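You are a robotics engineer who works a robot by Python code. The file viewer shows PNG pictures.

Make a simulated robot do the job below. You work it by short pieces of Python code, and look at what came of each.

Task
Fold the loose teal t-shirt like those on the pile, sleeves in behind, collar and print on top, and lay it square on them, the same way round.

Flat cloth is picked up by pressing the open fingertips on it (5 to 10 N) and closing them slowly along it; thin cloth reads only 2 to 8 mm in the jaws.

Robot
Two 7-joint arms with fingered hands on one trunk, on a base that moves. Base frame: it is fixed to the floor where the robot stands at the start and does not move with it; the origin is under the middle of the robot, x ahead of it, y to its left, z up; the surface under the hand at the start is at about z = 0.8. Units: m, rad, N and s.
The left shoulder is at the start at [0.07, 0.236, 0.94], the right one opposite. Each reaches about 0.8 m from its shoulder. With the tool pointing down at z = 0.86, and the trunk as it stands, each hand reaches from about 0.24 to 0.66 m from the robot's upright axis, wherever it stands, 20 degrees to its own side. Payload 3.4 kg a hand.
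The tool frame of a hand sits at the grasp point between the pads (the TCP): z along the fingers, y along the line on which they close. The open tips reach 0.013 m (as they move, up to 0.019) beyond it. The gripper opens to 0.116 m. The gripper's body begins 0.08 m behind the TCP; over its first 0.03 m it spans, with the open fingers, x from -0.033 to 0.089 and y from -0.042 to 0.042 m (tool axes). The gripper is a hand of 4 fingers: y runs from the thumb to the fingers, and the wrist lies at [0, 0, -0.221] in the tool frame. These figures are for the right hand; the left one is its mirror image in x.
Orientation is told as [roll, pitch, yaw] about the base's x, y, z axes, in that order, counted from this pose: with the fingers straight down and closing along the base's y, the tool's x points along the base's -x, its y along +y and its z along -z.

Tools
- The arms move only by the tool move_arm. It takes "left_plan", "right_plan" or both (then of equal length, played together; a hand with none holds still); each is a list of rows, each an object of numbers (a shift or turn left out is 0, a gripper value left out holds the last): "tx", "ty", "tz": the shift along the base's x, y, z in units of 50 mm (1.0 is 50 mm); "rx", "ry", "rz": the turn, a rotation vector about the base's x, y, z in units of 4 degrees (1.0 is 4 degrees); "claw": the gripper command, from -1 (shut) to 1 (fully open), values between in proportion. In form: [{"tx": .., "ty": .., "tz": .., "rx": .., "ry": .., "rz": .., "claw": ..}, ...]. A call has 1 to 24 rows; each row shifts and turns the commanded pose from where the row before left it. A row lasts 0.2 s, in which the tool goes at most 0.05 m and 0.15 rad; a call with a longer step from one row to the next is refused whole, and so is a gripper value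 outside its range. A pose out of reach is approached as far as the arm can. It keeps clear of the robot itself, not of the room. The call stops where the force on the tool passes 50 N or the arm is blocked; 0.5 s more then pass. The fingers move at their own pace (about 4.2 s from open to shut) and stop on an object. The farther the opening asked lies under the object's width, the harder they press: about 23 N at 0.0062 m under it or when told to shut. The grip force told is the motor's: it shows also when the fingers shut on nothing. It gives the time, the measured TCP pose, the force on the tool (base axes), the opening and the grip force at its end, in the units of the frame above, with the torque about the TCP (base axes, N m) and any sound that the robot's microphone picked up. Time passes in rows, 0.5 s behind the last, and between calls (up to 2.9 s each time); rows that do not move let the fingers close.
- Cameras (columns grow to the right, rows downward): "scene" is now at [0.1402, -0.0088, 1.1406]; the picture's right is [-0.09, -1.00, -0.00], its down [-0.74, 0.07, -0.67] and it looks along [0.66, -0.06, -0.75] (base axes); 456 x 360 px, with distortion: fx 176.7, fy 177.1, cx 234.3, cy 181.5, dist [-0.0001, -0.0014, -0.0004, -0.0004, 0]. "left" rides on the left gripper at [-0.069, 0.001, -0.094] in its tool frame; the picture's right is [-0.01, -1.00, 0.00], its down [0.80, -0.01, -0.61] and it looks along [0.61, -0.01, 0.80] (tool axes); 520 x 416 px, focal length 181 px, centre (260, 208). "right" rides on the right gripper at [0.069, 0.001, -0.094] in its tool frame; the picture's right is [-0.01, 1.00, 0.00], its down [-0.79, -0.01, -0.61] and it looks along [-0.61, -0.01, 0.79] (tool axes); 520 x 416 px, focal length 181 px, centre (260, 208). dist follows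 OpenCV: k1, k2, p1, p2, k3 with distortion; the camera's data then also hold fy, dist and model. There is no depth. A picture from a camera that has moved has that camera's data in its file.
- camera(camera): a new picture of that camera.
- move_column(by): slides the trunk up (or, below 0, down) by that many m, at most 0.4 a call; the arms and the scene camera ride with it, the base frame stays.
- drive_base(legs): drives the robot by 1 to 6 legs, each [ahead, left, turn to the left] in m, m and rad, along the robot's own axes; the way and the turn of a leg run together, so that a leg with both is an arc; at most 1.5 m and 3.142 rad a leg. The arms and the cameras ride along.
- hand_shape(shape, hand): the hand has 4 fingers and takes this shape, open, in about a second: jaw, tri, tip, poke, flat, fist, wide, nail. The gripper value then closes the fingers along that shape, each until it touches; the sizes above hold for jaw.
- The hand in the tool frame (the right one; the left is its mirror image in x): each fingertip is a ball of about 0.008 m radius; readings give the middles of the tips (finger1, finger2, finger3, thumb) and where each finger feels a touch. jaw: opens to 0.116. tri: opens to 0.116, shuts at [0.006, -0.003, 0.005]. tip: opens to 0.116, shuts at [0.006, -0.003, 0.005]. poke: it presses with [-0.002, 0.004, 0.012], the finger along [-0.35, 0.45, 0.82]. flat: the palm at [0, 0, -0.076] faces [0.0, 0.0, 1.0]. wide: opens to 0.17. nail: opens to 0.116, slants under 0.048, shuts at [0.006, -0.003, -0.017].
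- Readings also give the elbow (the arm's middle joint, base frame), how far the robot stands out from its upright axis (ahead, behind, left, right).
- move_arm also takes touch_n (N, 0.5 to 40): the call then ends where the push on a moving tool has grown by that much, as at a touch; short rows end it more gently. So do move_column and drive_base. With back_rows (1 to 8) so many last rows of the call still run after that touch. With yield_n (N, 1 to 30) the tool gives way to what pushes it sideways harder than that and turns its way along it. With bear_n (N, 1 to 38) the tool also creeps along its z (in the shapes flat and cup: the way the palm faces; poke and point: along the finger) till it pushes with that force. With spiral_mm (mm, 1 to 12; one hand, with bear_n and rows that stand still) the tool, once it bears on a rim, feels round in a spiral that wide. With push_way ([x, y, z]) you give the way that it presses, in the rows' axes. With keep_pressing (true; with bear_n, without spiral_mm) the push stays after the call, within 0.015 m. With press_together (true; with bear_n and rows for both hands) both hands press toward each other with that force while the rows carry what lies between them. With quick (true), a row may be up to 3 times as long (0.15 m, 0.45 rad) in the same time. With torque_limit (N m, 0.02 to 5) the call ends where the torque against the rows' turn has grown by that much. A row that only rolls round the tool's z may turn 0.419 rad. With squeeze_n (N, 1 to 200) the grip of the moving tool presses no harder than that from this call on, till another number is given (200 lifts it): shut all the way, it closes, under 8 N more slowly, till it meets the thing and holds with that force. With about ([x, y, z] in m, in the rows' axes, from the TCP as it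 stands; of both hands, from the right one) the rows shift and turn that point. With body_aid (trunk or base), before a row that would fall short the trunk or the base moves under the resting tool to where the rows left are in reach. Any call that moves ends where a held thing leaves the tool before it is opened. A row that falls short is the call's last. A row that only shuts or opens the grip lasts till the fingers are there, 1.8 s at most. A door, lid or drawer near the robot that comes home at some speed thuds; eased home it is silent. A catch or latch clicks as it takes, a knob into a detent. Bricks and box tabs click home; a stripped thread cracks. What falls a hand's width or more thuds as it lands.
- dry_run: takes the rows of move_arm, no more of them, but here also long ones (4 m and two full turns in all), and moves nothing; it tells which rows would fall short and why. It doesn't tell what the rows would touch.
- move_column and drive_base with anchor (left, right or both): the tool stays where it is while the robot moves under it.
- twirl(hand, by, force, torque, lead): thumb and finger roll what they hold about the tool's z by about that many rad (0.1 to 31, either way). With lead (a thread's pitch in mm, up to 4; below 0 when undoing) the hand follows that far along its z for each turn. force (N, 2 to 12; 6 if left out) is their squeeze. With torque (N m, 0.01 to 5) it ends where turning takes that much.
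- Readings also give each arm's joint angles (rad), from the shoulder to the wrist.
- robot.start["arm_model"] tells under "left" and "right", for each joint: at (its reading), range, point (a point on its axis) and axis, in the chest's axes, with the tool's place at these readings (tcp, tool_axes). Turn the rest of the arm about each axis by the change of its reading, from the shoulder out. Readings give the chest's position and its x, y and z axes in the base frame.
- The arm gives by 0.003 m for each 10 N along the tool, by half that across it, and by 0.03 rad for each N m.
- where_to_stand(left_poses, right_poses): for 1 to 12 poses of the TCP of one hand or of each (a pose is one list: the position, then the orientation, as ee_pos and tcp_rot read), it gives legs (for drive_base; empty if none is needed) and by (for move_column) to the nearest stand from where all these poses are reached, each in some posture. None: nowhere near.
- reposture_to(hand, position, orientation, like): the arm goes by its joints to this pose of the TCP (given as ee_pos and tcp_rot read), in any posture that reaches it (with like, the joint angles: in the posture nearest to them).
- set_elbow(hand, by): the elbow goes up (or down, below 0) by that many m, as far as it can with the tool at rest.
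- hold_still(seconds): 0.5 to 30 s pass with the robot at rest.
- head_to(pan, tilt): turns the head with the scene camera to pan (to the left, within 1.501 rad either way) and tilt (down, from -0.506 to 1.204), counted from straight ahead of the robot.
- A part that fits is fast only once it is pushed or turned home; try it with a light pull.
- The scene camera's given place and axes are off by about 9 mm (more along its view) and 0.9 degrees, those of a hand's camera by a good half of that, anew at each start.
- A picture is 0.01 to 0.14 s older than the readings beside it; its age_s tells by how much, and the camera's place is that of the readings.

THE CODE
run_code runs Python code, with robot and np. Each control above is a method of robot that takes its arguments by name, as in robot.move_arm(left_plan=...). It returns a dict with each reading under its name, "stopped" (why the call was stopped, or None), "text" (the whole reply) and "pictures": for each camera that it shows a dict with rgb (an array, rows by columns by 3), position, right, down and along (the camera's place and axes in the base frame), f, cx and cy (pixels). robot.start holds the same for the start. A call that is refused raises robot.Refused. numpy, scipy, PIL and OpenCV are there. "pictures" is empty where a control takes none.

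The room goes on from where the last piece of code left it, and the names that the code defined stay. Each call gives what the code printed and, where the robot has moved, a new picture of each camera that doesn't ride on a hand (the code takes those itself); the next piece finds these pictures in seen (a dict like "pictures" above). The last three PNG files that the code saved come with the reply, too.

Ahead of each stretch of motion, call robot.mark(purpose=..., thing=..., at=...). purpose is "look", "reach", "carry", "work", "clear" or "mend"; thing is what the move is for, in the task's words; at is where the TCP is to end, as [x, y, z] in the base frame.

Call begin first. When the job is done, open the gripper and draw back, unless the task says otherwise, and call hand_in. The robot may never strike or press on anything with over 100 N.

Request:
begin()

```text
The code runs in /workdir/runs/start0.
time: 0.0
left_ee_pos: [0.5141, 0.129, 1.0566]
left_tcp_rot: [0.0, 0.0, 0.002]
left_ft_force: [0.0, 0.0, 0.0]
left_wrist_torque: [0.0, 0.0, 0.0]
left_grip_width: 0.1159
left_grip_force: 0.0
left_shape: jaw
left_fingertips: [[-0.0195, 0.0663, 0.0047], [0.0189, 0.0662, 0.0052], [0.0189, -0.0655, 0.0057], [-0.0188, -0.0659, 0.005]]
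left_joint angles: [2.388, 0.108, -2.063, 0.642, -0.789, 2.009, -1.065]
left_elbow: [0.268, 0.241, 1.131]
right_ee_pos: [0.4809, -0.2255, 1.0263]
right_tcp_rot: [0.002, 0.002, 0.0]
right_ft_force: [0.0, 0.0, 0.0]
right_wrist_torque: [0.0, 0.0, 0.0]
right_grip_width: 0.1159
right_grip_force: 0.1
right_shape: jaw
right_fingertips: [[0.0194, 0.0668, 0.0049], [-0.0201, 0.0662, 0.0048], [-0.0184, -0.0663, 0.0047], [0.0188, -0.0663, 0.0041]]
right_joint angles: [2.351, 0.59, -1.796, 1.182, -1.042, 2.011, 2.208]
right_elbow: [0.247, -0.365, 1.107]
trunk travel left (down, up): [-0.447, 0.493]
robot x, y, heading: [-0.0013, 0.0028, -0.004]
stands out: [0.61, 0.26, 0.32, 0.44]
chest position: [0.0028, -0.0005, 0.9404]
chest axes: [[1.0, 0.0, -0.003], [0.0, 1.0, 0.0005], [0.003, -0.0005, 1.0]]
head pan, tilt: [-0.094, 0.84]
at 0 s; pictures: scene
```

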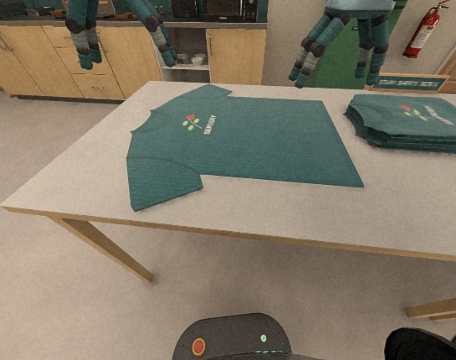

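```python
import numpy as np, cv2
from PIL import Image
s=robot.start
for k,v in s.items():
    if k not in('pictures','text'): print(k, v)
print(s['pictures'].keys())
for k,p in s['pictures'].items():
    print({a:b for a,b in p.items() if a!='rgb'})
P={}
for c in ['scene','left','right']:
    r=robot.camera(camera=c)
    p=r['pictures'][c]; P[c]=p
    print(c,{a:b for a,b in p.items() if a!='rgb'})
    im=Image.fromarray(p['rgb']); im.resize((im.width*(3 if c=='scene' else 2),im.height*(3 if c=='scene' else 2)),Image.BICUBIC).save(f'{c}.png')
```

```text
stopped None
time 0.0
left_ee_pos [0.5141, 0.129, 1.0566]
left_tcp_rot [0.0, 0.0, 0.002]
left_ft_force [0.0, 0.0, 0.0]
left_wrist_torque [0.0, 0.0, 0.0]
left_grip_width 0.1159
left_grip_force 0.0
left_shape jaw
left_fingertips [[-0.0195, 0.0663, 0.0047], [0.0189, 0.0662, 0.0052], [0.0189, -0.0655, 0.0057], [-0.0188, -0.0659, 0.005]]
left_joint angles [2.388, 0.108, -2.063, 0.642, -0.789, 2.009, -1.065]
left_elbow [0.268, 0.241, 1.131]
right_ee_pos [0.4809, -0.2255, 1.0263]
right_tcp_rot [0.002, 0.002, 0.0]
right_ft_force [0.0, 0.0, 0.0]
right_wrist_torque [0.0, 0.0, 0.0]
right_grip_width 0.1159
right_grip_force 0.1
right_shape jaw
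right_fingertips [[0.0194, 0.0668, 0.0049], [-0.0201, 0.0662, 0.0048], [-0.0184, -0.0663, 0.0047], [0.0188, -0.0663, 0.0041]]
right_joint angles [2.351, 0.59, -1.796, 1.182, -1.042, 2.011, 2.208]
right_elbow [0.247, -0.365, 1.107]
trunk travel left (down, up) [-0.447, 0.493]
robot x, y, heading [-0.0013, 0.0028, -0.004]
stands out [0.61, 0.26, 0.32, 0.44]
chest position [0.0028, -0.0005, 0.9404]
chest axes [[1.0, 0.0, -0.003], [0.0, 1.0, 0.0005], [0.003, -0.0005, 1.0]]
head pan, tilt [-0.094, 0.84]
arm_model {'left': {'at': [2.38744, 0.10856, -2.06385, 0.64176, -0.78854, 2.00922, -1.06448], 'range': [[-1.15192, 2.96706], [-0.40143, 2.56563], [-2.56563, 2.56563], [0.03491, 2.51327], [-2.86234, 2.86234], [-2.00713, 2.00713], [-3.00197, 3.00197]], 'point': [[0.0672, 0.1697, 0.0002], [0.0672, 0.2366, 0.0002], [0.1229, 0.2455, 0.0598], [0.2645, 0.2412, 0.1916], [0.3434, 0.2207, 0.2517], [0.5064, 0.1305, 0.3406], [0.5067, 0.1304, 0.2856]], 'axis': [[0.0, -1.0, 0.0005], [-0.7309, 0.0004, 0.6824], [-0.6784, -0.1088, -0.7266], [0.6089, 0.4701, -0.6389], [-0.7895, 0.4372, -0.4307], [0.4838, 0.8752, 0.0017], [-0.0068, 0.0018, 1.0]], 'slides': [False, False, False, False, False, False, False], 'tcp': [0.5079, 0.1301, 0.1192], 'tool_axes': [[-1.0, -0.0014, -0.0067], [-0.0014, 1.0, -0.0018], [0.0068, -0.0018, -1.0]]}, 'right': {'at': [2.35043, 0.58992, -1.79629, 1.18141, -1.04214, 2.01027, 2.20854], 'range': [[-1.15192, 2.96706], [-0.40143, 2.56563], [-2.56563, 2.56563], [0.03491, 2.51327], [-2.86234, 2.86234], [-2.00713, 2.00713], [-3.00197, 3.00197]], 'point': [[0.0672, -0.1687, 0.0004], [0.0672, -0.2356, 0.0004], [0.1156, -0.2812, 0.0485], [0.2439, -0.3644, 0.1672], [0.3241, -0.3357, 0.222], [0.4737, -0.2246, 0.3105], [0.474, -0.2246, 0.2555]], 'axis': [[0.0, -1.0, 0.0005], [0.7051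, -0.0004, -0.7091], [0.5893, -0.556, 0.5862], [-0.5991, 0.1862, 0.7787], [0.7252, 0.5384, 0.4292], [-0.5952, 0.8036, -0.0023], [0.0048, 0.0007, -1.0]], 'slides': [False, False, False, False, False, False, False], 'tcp': [0.4748, -0.2244, 0.0891], 'tool_axes': [[-1.0, 0.0003, -0.0048], [0.0003, 1.0, 0.0007], [0.0048, 0.0007, -1.0]]}}
dict_keys(['scene', 'right', 'left'])
{'position': array([ 0.1402, -0.0088,  1.1406]), 'right': array([-9.390e-02, -9.956e-01, -3.000e-04]), 'down': array([-0.7435,  0.0703, -0.665 ]), 'along': array([ 0.6621, -0.0623, -0.7468]), 'f': 176.7, 'cx': 234.3, 'cy': 181.5, 'fy': 177.1, 'dist': array([-0.0001, -0.0014, -0.0004, -0.0004,  0.    ]), 'model': 'radial', 'age_s': 0.041}
{'position': array([ 0.4122, -0.2256,  1.121 ]), 'right': array([0.0099, 1.    , 0.0011]), 'down': array([ 0.7948, -0.0086,  0.6068]), 'along': array([ 0.6068, -0.0051, -0.7948]), 'f': 180.6, 'cx': 260.0, 'cy': 208.0, 'age_s': 0.025}
{'position': array([0.583 , 0.13  , 1.1524]), 'right': array([ 0.0098, -0.9999,  0.0012]), 'down': array([-0.7961, -0.0071,  0.605 ]), 'along': array([-0.605 , -0.007 , -0.7962]), 'f': 180.6, 'cx': 260.0, 'cy': 208.0, 'age_s': 0.04}
scene {'position': array([ 0.1402, -0.0088,  1.1406]), 'right': array([-9.390e-02, -9.956e-01, -3.000e-04]), 'down': array([-0.7435,  0.0703, -0.665 ]), 'along': array([ 0.6621, -0.0623, -0.7468]), 'f': 176.7, 'cx': 234.3, 'cy': 181.5, 'fy': 177.1, 'dist': array([-0.0001, -0.0014, -0.0004, -0.0004,  0.    ]), 'model': 'radial', 'age_s': 0.041}
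left {'position': array([0.583 , 0.13  , 1.1524]), 'right': array([ 0.0098, -0.9999,  0.0012]), 'down': array([-0.7961, -0.0071,  0.605 ]), 'along': array([-0.605 , -0.007 , -0.7962]), 'f': 180.6, 'cx': 260.0, 'cy': 208.0, 'age_s': 0.04}
right {'position': array([ 0.4122, -0.2256,  1.121 ]), 'right': array([0.0099, 1.    , 0.0011]), 'down': array([ 0.7948, -0.0086,  0.6068]), 'along': array([ 0.6068, -0.0051, -0.7948]), 'f': 180.6, 'cx': 260.0, 'cy': 208.0, 'age_s': 0.025}
at 0 s; pictures: scene.png, left.png, right.png
```

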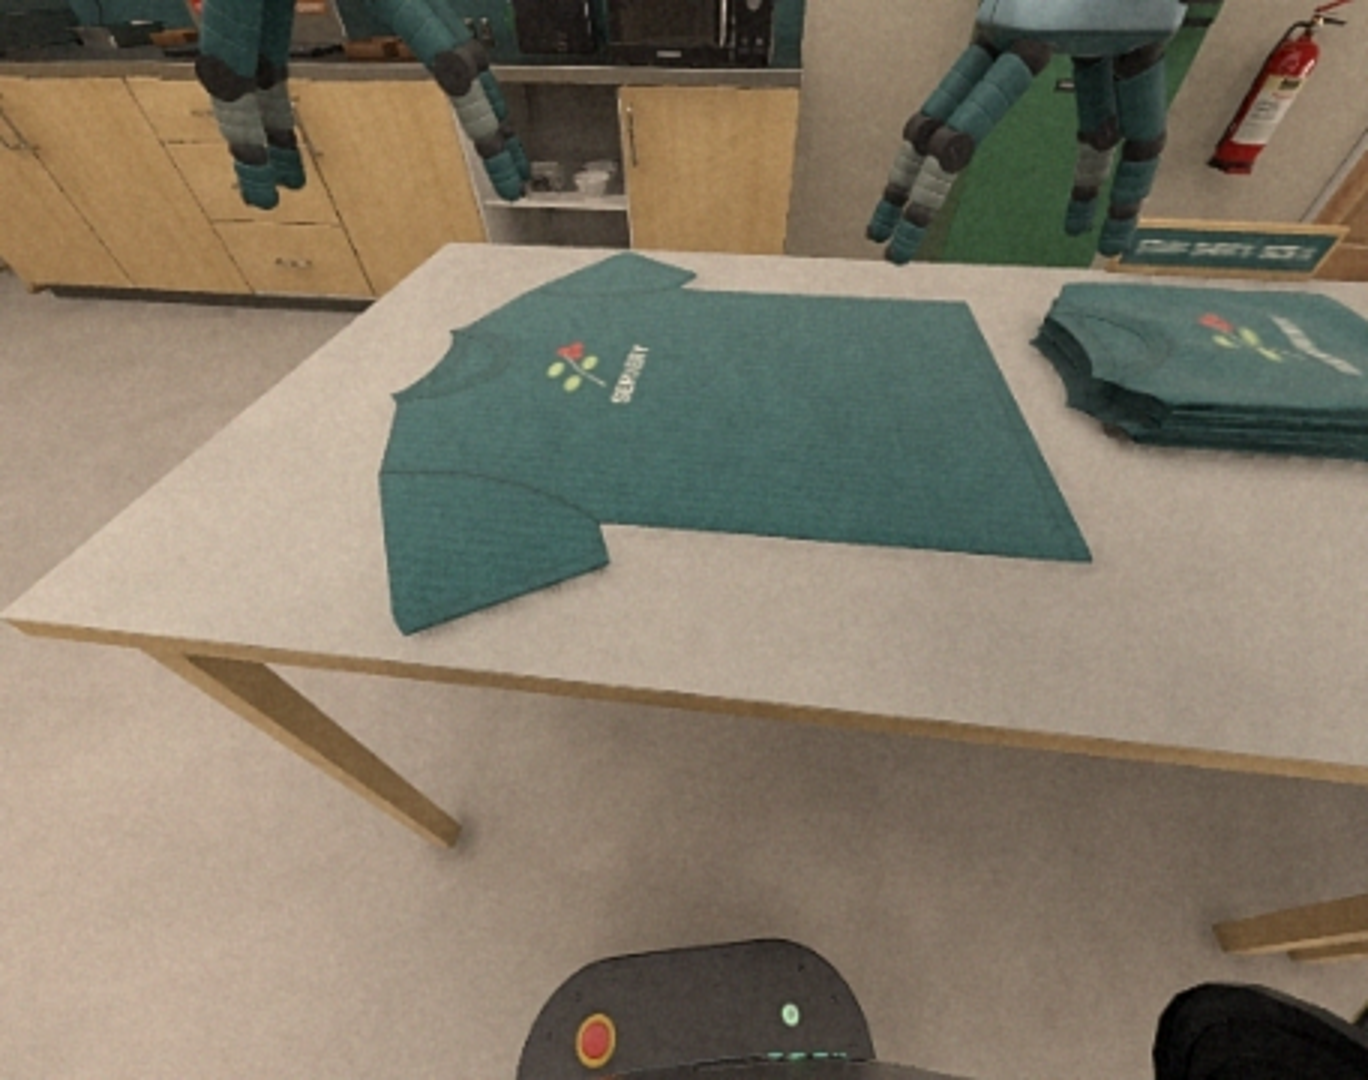

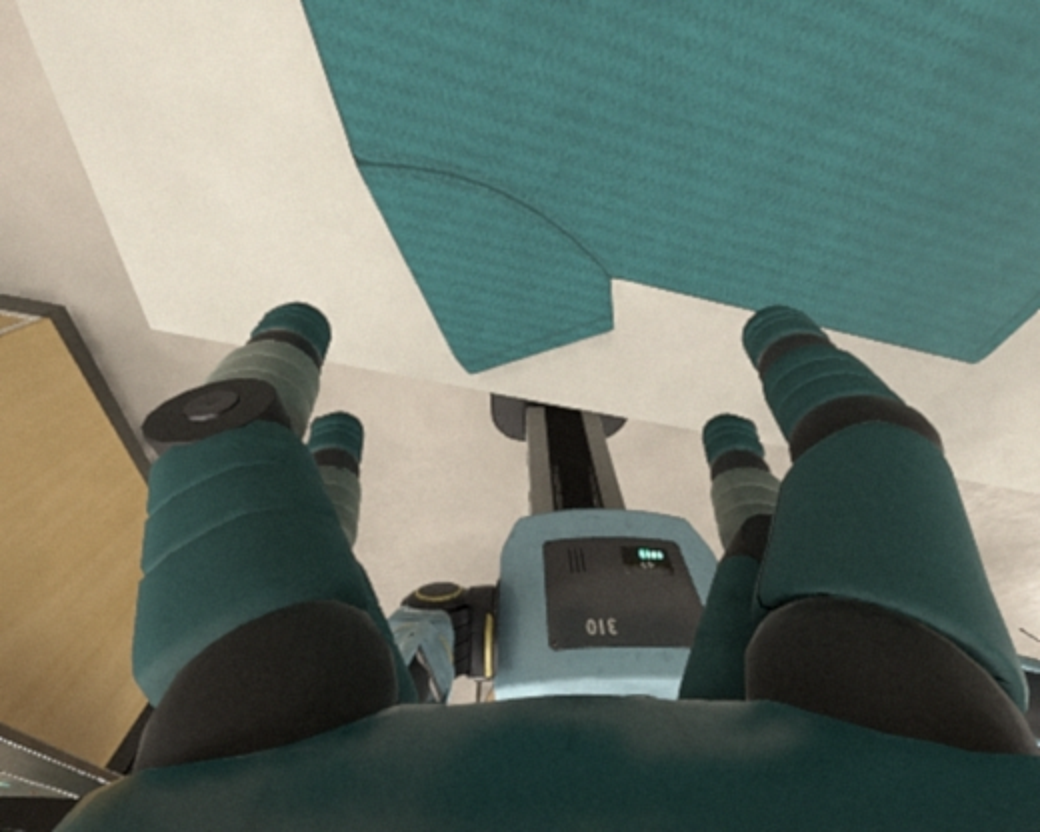

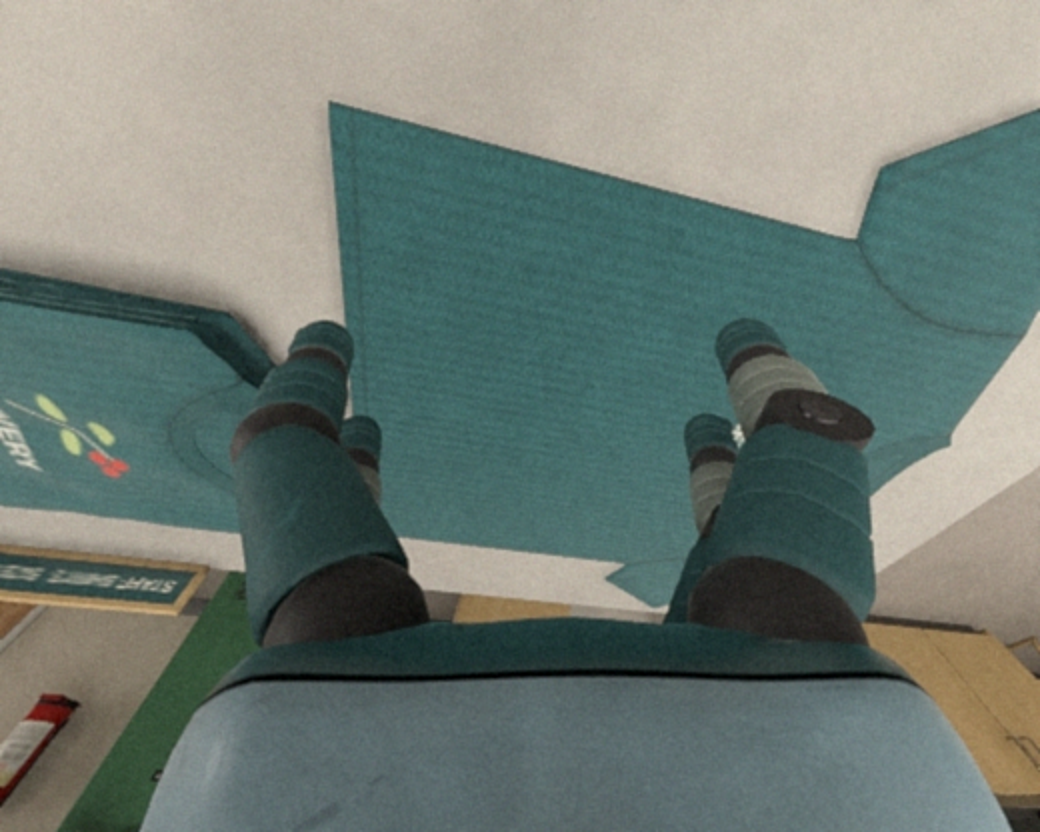

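```python
def proj(p,X):
    X=np.asarray(X,float); d=X-p['position']
    z=d@p['along']; x=d@p['right']/z; y=d@p['down']/z
    if 'dist' in p:
        k1,k2,p1,p2,k3=p['dist']; r2=x*x+y*y; rad=1+k1*r2+k2*r2**2+k3*r2**3
        x,y=x*rad+2*p1*x*y+p2*(r2+2*x*x), y*rad+p1*(r2+2*y*y)+2*p2*x*y
    u=p['cx']+p['f']*x; v=p['cy']+p.get('fy',p['f'])*y
    return np.stack([np.where(z>0.01,u,-1e4),np.where(z>0.01,v,-1e4)],-1)
def ray(p,u,v):
    x=(u-p['cx'])/p['f']; y=(v-p['cy'])/p.get('fy',p['f'])
    if 'dist' in p:
        x,y=cv2.undistortPoints(np.array([[[x,y]]],float),np.eye(3),np.array(p['dist']))[0,0]
    d=p['along']+x*p['right']+y*p['down']; return d/np.linalg.norm(d)
def onz(p,u,v,z=0.8):
    d=ray(p,u,v); return p['position']+d*(z-p['position'][2])/d[2]
def tri(obs):
    A=np.zeros((3,3));b=np.zeros(3)
    for p,u,v in obs:
        d=ray(p,u,v);M=np.eye(3)-np.outer(d,d);A+=M;b+=M@p['position']
    X=np.linalg.solve(A,b)
    return X,[np.round(proj(p,X)-[u,v],1) for p,u,v in obs]
def ortho(p,z=0.8,xr=(0.15,1.05),yr=(-0.95,0.55),res=0.001,name=None,grid=0.1):
    xs=np.arange(xr[1],xr[0],-res); ys=np.arange(yr[1],yr[0],-res)
    Y,X=np.meshgrid(ys,xs); uv=proj(p,np.stack([X,Y,np.full_like(X,z)],-1)).astype(np.float32)
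    im=cv2.remap(p['rgb'],uv[...,0],uv[...,1],cv2.INTER_CUBIC)
    if grid:
        ov=im.copy()
        for x in np.arange(np.ceil(xr[0]/grid)*grid,xr[1],grid):
            r=int(round((xr[1]-x)/res)); cv2.line(ov,(0,r),(im.shape[1],r),(255,255,0),1); cv2.putText(im,f'{x:.2f}',(2,r-2),0,0.45,(255,0,0),1);cv2.putText(ov,f'{x:.2f}',(2,r-2),0,0.45,(255,0,0),1)
        for y in np.arange(np.ceil(yr[0]/grid)*grid,yr[1],grid):
            c=int(round((yr[1]-y)/res)); cv2.line(ov,(c,0),(c,im.shape[0]),(255,255,0),1); cv2.putText(im,f'{y:.2f}',(c+2,12),0,0.45,(255,0,0),1);cv2.putText(ov,f'{y:.2f}',(c+2,12),0,0.45,(255,0,0),1)
        im=cv2.addWeighted(im,0.7,ov,0.3,0)
    if name: Image.fromarray(im).save(name)
    return im
def big(p,name,k=3,box=None):
    im=Image.fromarray(p['rgb'])
    if box: im=im.crop(box)
    im.resize((int(im.width*k),int(im.height*k)),Image.BICUBIC).save(name)
def cam(c): return robot.camera(camera=c)['pictures'][c]
P0=dict(P)
robot.mark(purpose='look',thing='pile of folded t-shirts',at=[0.4809,-0.2255,1.0263])
r=robot.head_to(pan=-0.6,tilt=0.75)
P1=cam('scene'); big(P1,'scene.png')
ortho(P0['scene'],name='o0.png'); ortho(P1,name='o1.png')
print({a:b for a,b in P1.items() if a!='rgb'})
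```

```text
{'position': array([ 0.1296, -0.0527,  1.1488]), 'right': array([-0.5642, -0.8257,  0.0012]), 'down': array([-0.5644,  0.3845, -0.7305]), 'along': array([ 0.6027, -0.4128, -0.6829]), 'f': 176.7, 'cx': 234.3, 'cy': 181.5, 'fy': 177.1, 'dist': array([-0.0001, -0.0014, -0.0004, -0.0004,  0.    ]), 'model': 'radial', 'age_s': 0.044}
at 1 s; pictures: scene, scene.png, o0.png, o1.png
```

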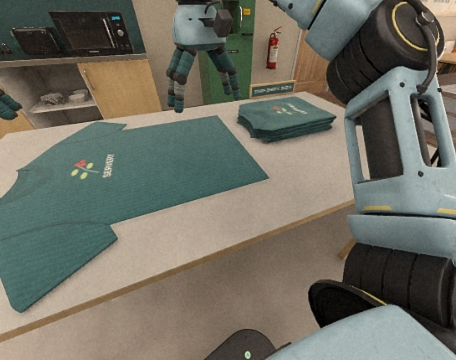

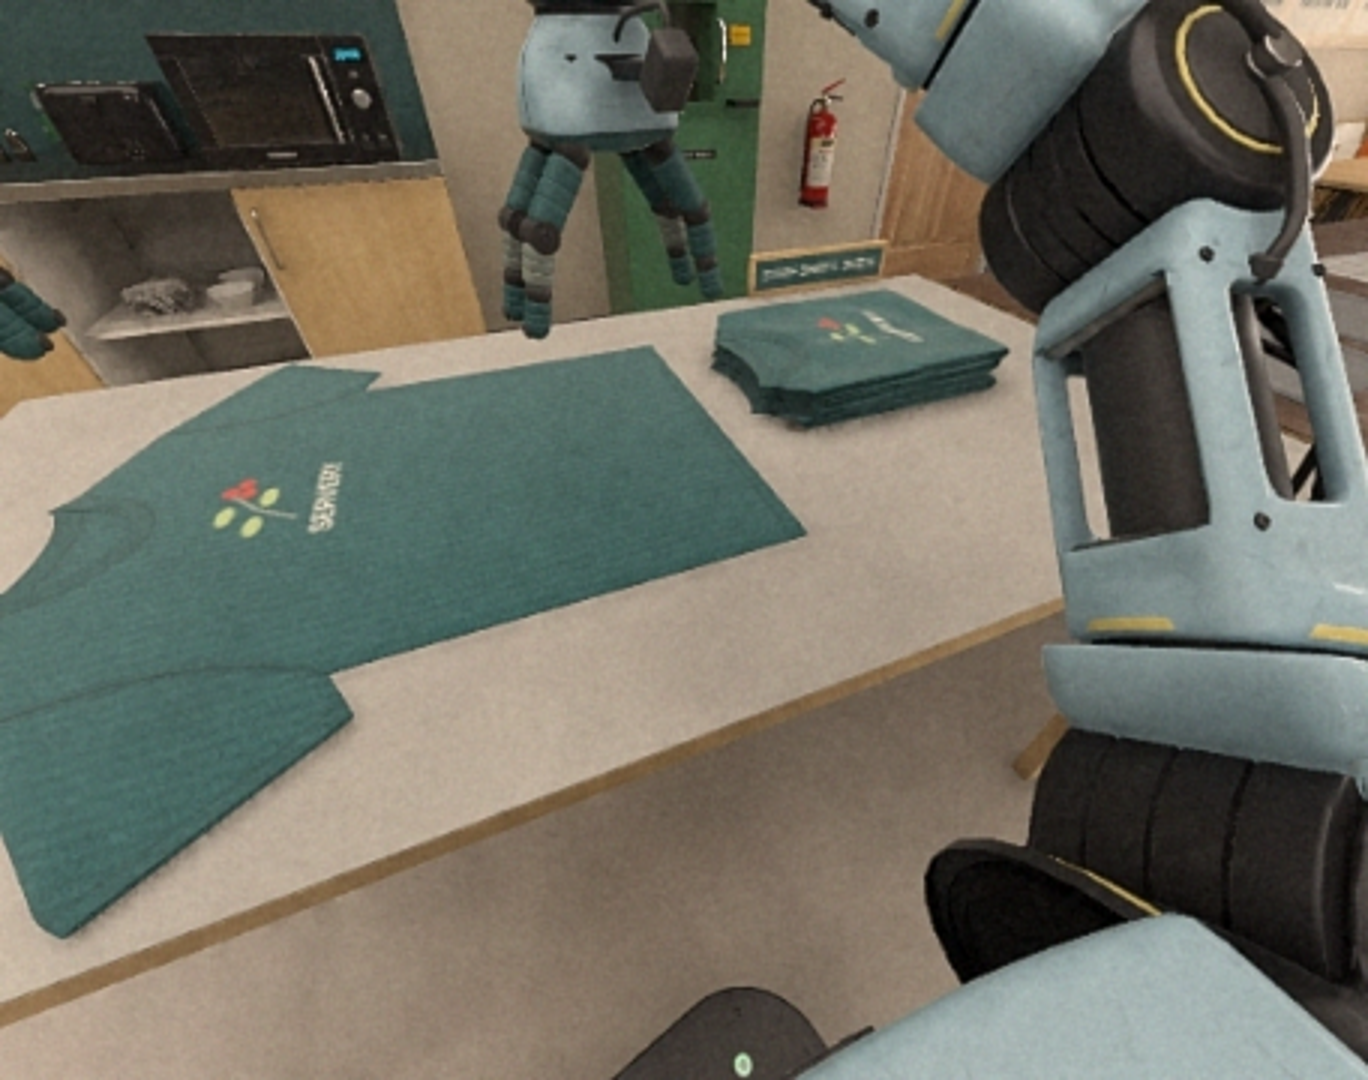

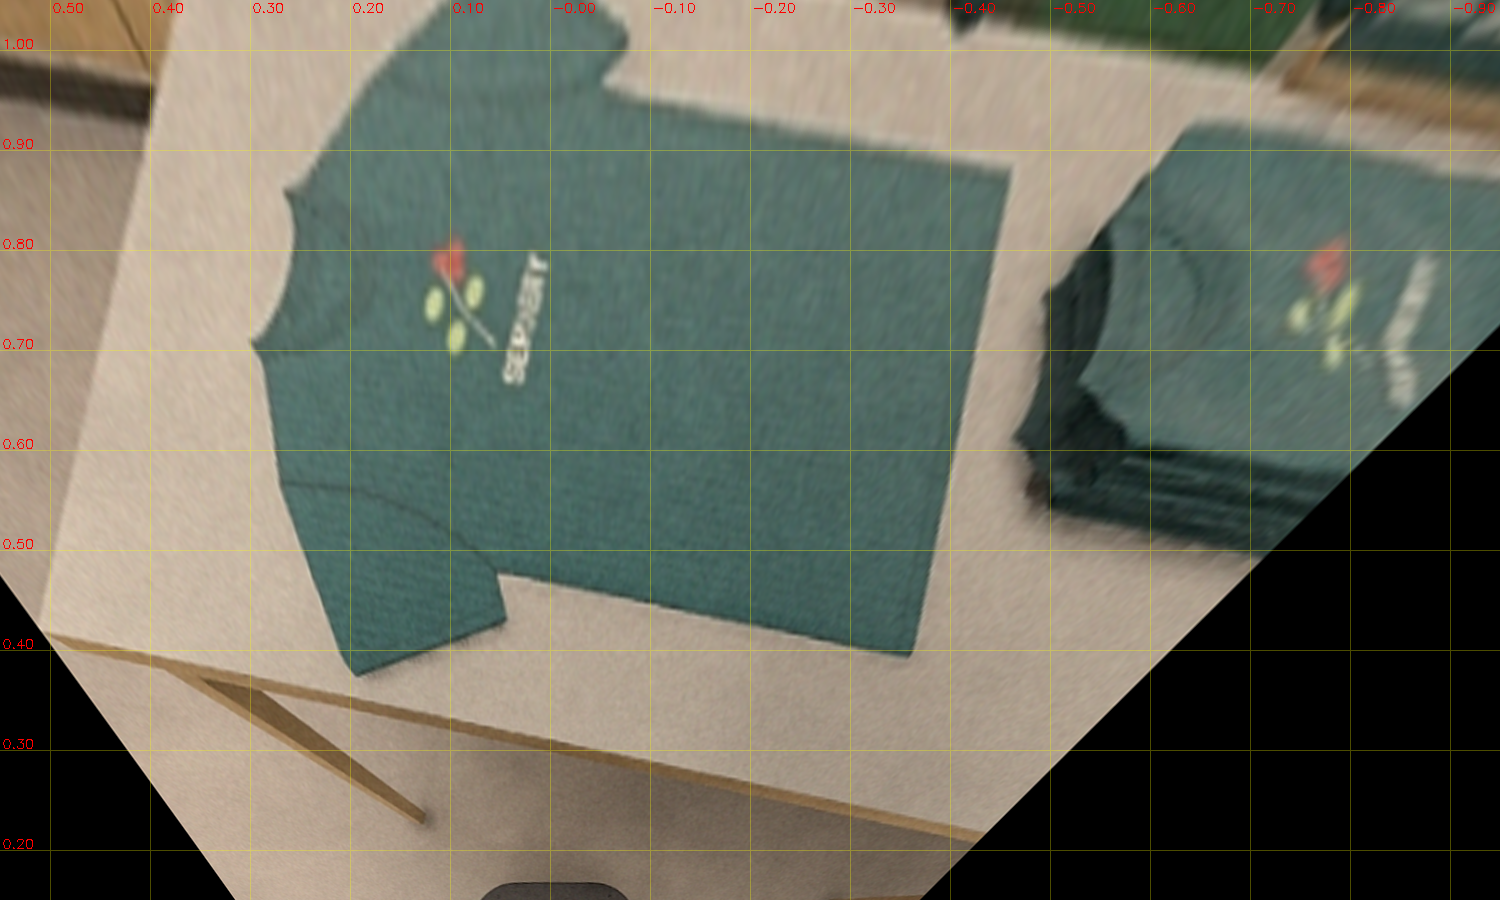

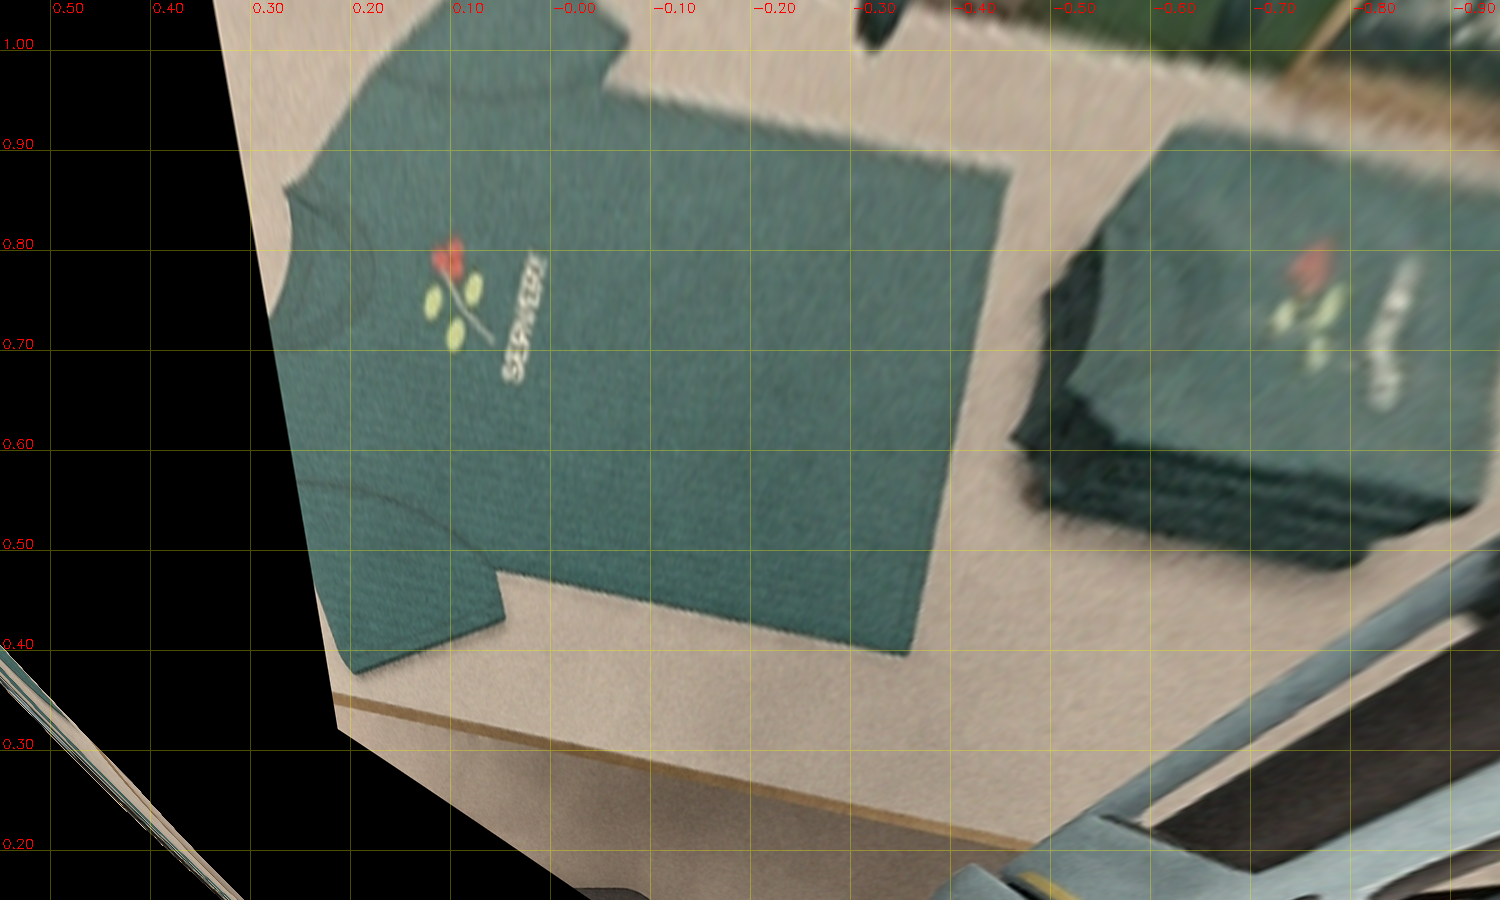

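```python
S,L,R=P0['scene'],P0['left'],P0['right']
def c3(u,v): return ((u+.5)/3-.5,(v+.5)/3-.5)
def c2(u,v): return ((u+.5)/2-.5,(v+.5)/2-.5)
pts={
'hem_near':[(S,*c3(1091,561)),(L,*c2(977,363)),(R,*c2(330,101)),(P1,*c3(806,534))],
'pit_near':[(S,*c3(601,523)),(L,*c2(612,278)),(R,*c2(857,239)),(P1,*c3(331,675))],
'cuff_low_near':[(S,*c3(609,563)),(L,*c2(613,329)),(R,*c2(881,168)),(P1,*c3(353,716))],
'cuff_up_near':[(S,*c3(405,635)),(L,*c2(470,374)),(P1,*c3(62,939))],
'shoulder_near':[(S,*c3(380,472)),(L,*c2(356,161)),(R,*c2(1022,336))],
'neck_near':[(S,*c3(391,396)),(R,*c2(951,445))],
'cuff_low_far':[(S,*c3(697,274)),(R,*c2(606,578)),(P1,*c3(381,373))],
'tablecorner':[(S,*c3(1,618)),(L,*c2(151,328))],
}
for k,o in pts.items():
    X,e=tri(o); print(k,X.round(4),e)
    for p,u,v in o: print('     ',onz(p,u,v,0.8).round(4))
ortho(L,name='o0.png',xr=(0.2,1.2)); ortho(R,name='o1.png',xr=(0.2,1.2)); ortho(S,name='o2.png',xr=(0.2,1.2))
```

```text
hem_near [ 0.3932 -0.3553  0.8052] [array([-0., -1.]), array([-7.2,  1.3]), array([-2.7,  3.2]), array([ 0.3, -1. ])]
      [ 0.3942 -0.359   0.8   ]
      [ 0.3938 -0.376   0.8   ]
      [ 0.3898 -0.3527  0.8   ]
      [ 0.3944 -0.3562  0.8   ]
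pit_near [0.4789 0.0488 0.8004] [array([ 1.2, -0.5]), array([-3.9,  1.2]), array([0.5, 0.3]), array([ 2. , -1.2])]
      [0.4776 0.0518 0.8   ]
      [0.4811 0.0417 0.8   ]
      [0.4785 0.048  0.8   ]
      [0.4783 0.0532 0.8   ]
cuff_low_near [0.4299 0.0398 0.8023] [array([ 1.4, -0.6]), array([-3.4,  0.4]), array([ 2. , -0.6]), array([ 2.3, -1.3])]
      [0.4302 0.0436 0.8   ]
      [0.4298 0.0323 0.8   ]
      [0.4307 0.0391 0.8   ]
      [0.4315 0.045  0.8   ]
cuff_up_near [0.3732 0.1896 0.8032] [array([ 1.2, -0.6]), array([-2.5,  1.3]), array([ 3.8, -1.6])]
      [0.3741 0.1938 0.8   ]
      [0.3747 0.1843 0.8   ]
      [0.3761 0.1967 0.8   ]
shoulder_near [0.5691 0.2658 0.7953] [array([2.3, 0.8]), array([-2.2,  0.3]), array([2.3, 0.6])]
      [0.5679 0.27   0.8   ]
      [0.5697 0.2605 0.8   ]
      [0.5655 0.2533 0.8   ]
neck_near [0.7177 0.3057 0.7894] [array([0.4, 0.6]), array([0.9, 0.7])]
      [0.704  0.2986 0.8   ]
      [0.7055 0.285  0.8   ]
cuff_low_far [ 1.0182 -0.0812  0.7959] [array([0.1, 0.4]), array([0.6, 1. ]), array([0.4, 0.2])]
      [ 1.0128 -0.0802  0.8   ]
      [ 1.0039 -0.0859  0.8   ]
      [ 1.0114 -0.08    0.8   ]
tablecorner [0.4234 0.5167 0.7937] [array([0.3, 0. ]), array([-0.3,  0.1])]
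      [0.4185 0.5081 0.8   ]
      [0.4265 0.5092 0.8   ]
at 1 s; pictures: o0.png, o1.png, o2.png
```

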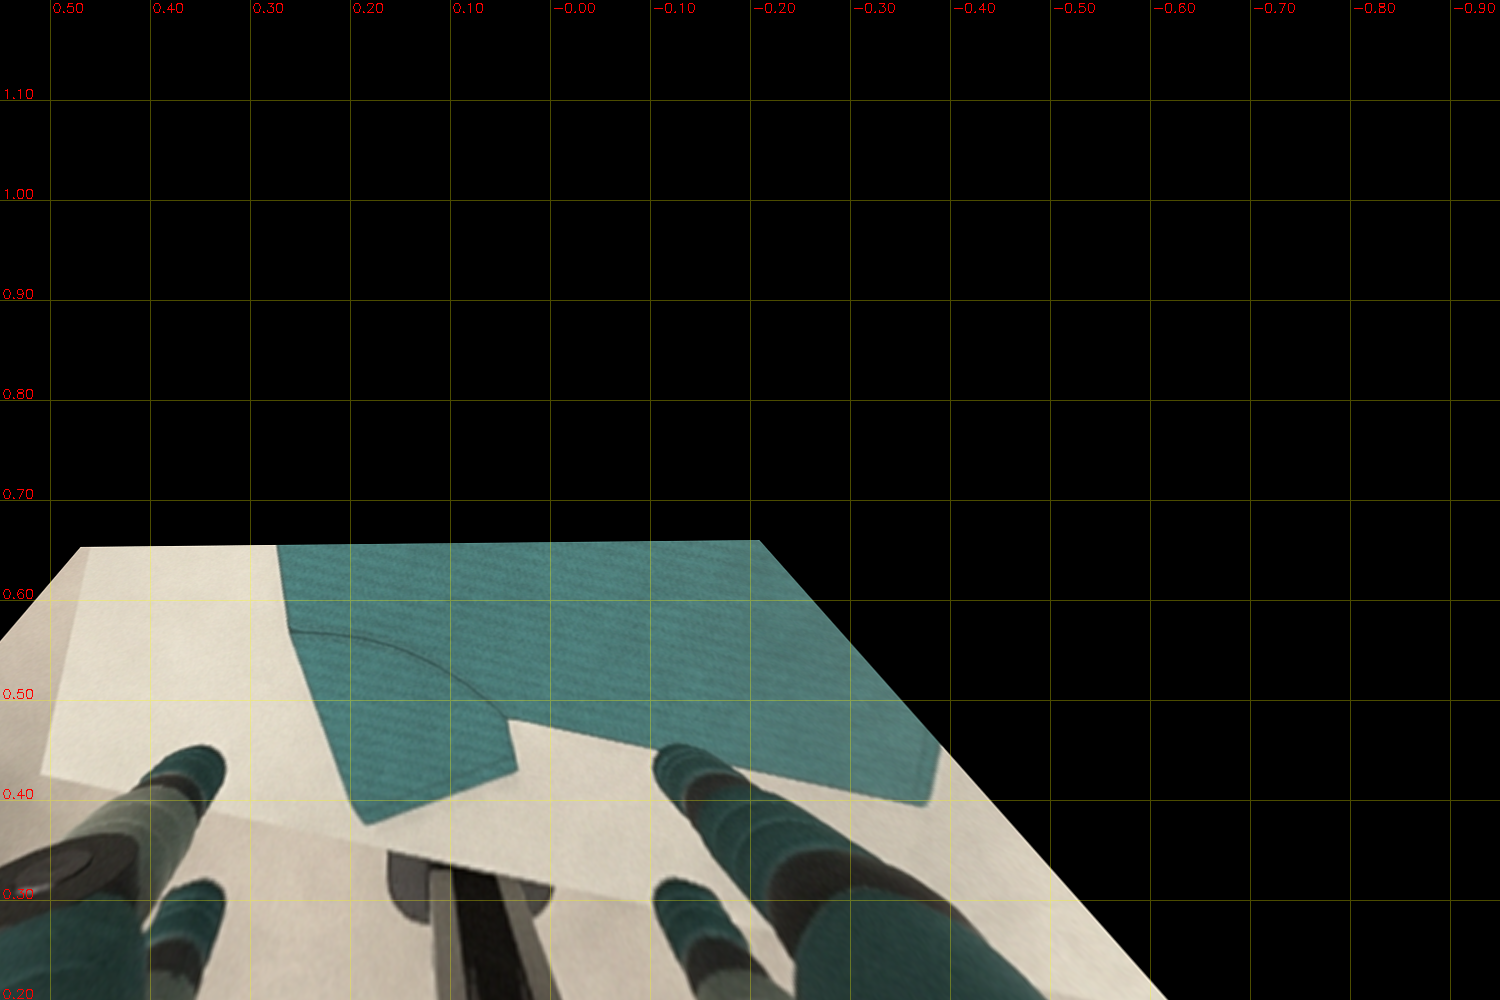

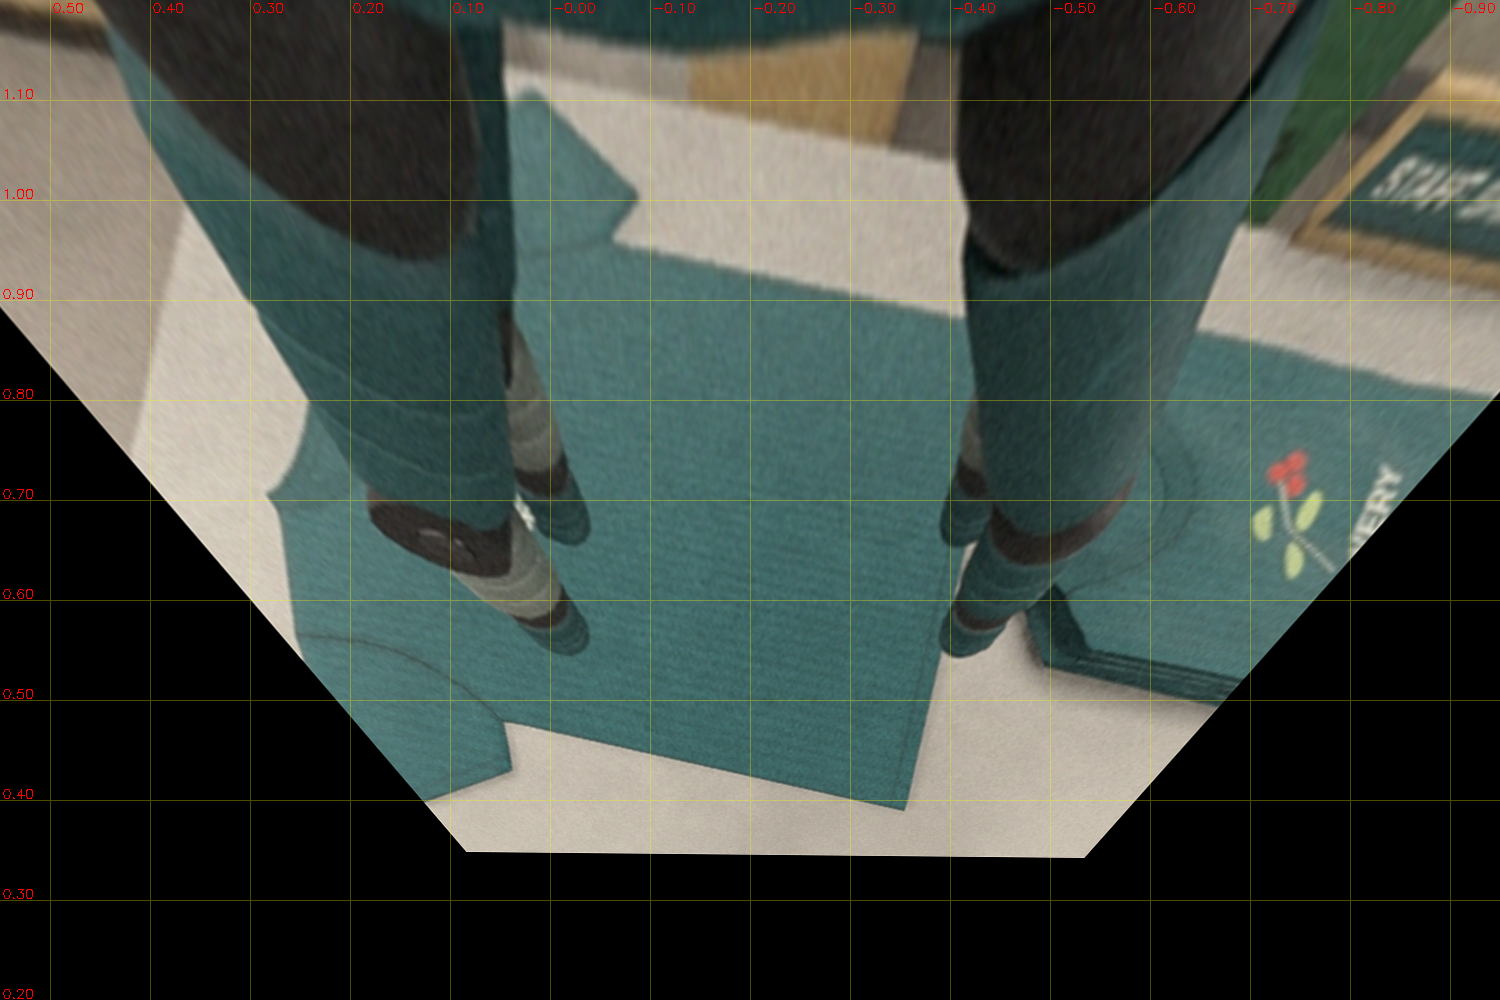

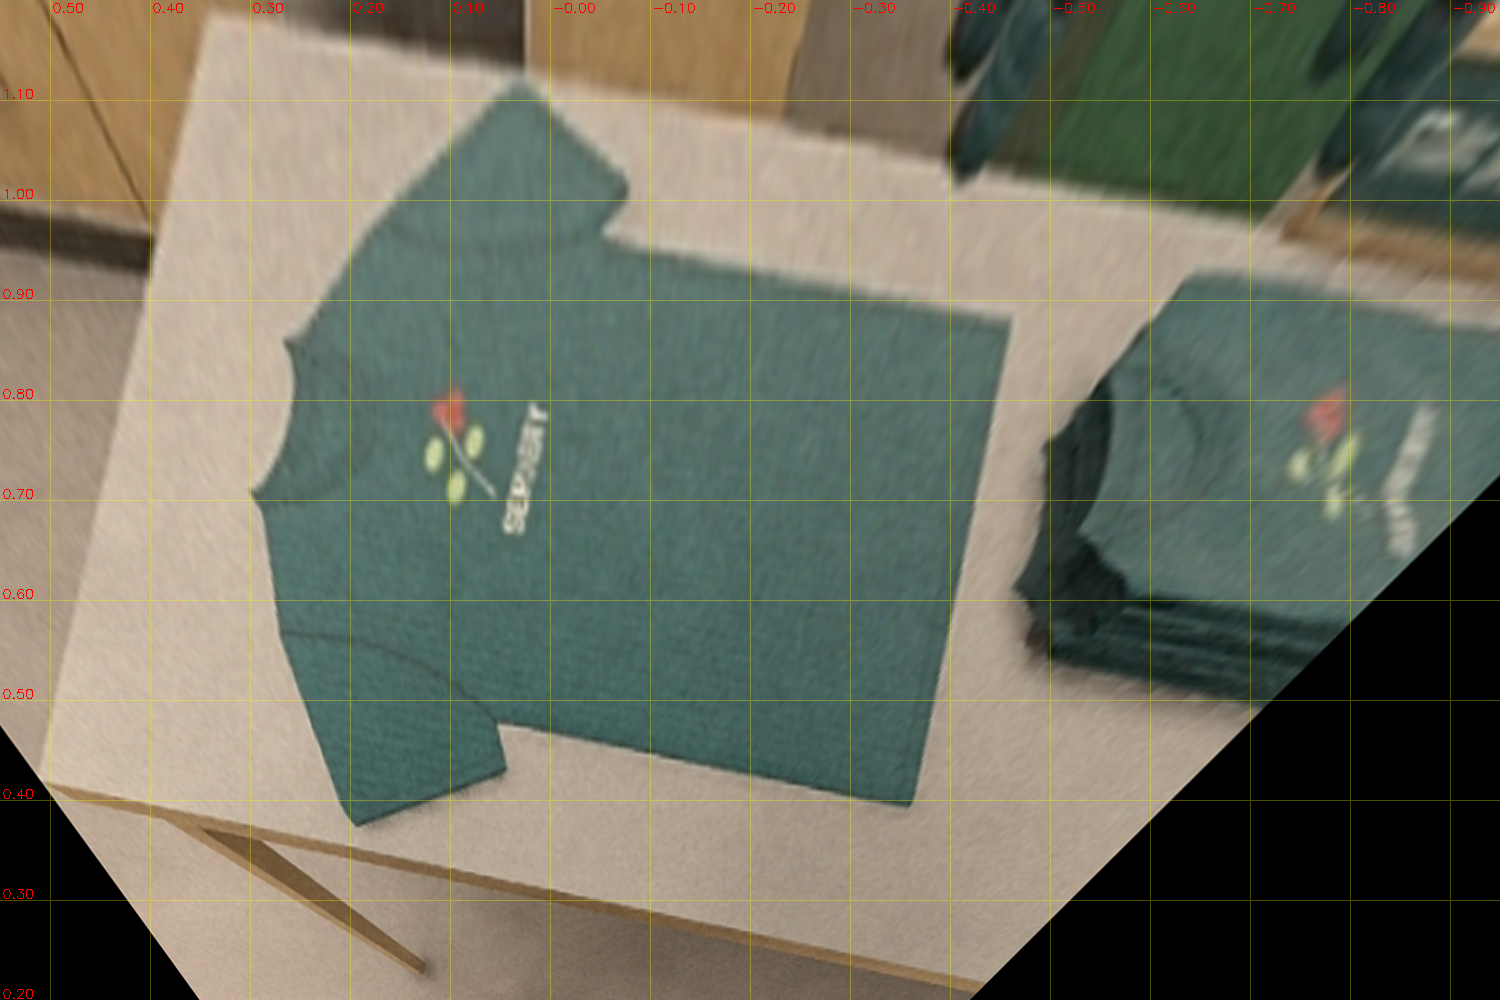

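```python
def avg(c,n=6):
    ps=[cam(c) for _ in range(n)]
    p=dict(ps[-1]); p['rgb']=np.mean([q['rgb'].astype(float) for q in ps],0).round().astype(np.uint8); return p
P1=avg('scene',10); R1=avg('right',10)
def zoom(p,name,box,k=8,gam=0.7):
    a=(255*(p['rgb']/255.)**gam).astype(np.uint8)
    im=Image.fromarray(a).crop(box); im=im.resize((im.width*k,im.height*k),Image.BICUBIC)
    a=np.array(im)
    for u in range((box[0]//10+1)*10,box[2],10):
        c=int((u-box[0]+.5)*k); cv2.line(a,(c,0),(c,8),(255,0,0),1); cv2.putText(a,str(u),(c-12,20),0,0.4,(255,0,0),1)
    for v in range((box[1]//10+1)*10,box[3],10):
        c=int((v-box[1]+.5)*k); cv2.line(a,(0,c),(8,c),(255,0,0),1); cv2.putText(a,str(v),(10,c+4),0,0.4,(255,0,0),1)
    Image.fromarray(a).save(name)
zoom(P1,'z0.png',(225,70,355,155),10)
zoom(R1,'z1.png',(0,120,160,310),6)
zoom(S,'z2.png',(330,65,456,165),10)
```

```text
at 1 s; pictures: z0.png, z1.png, z2.png
```

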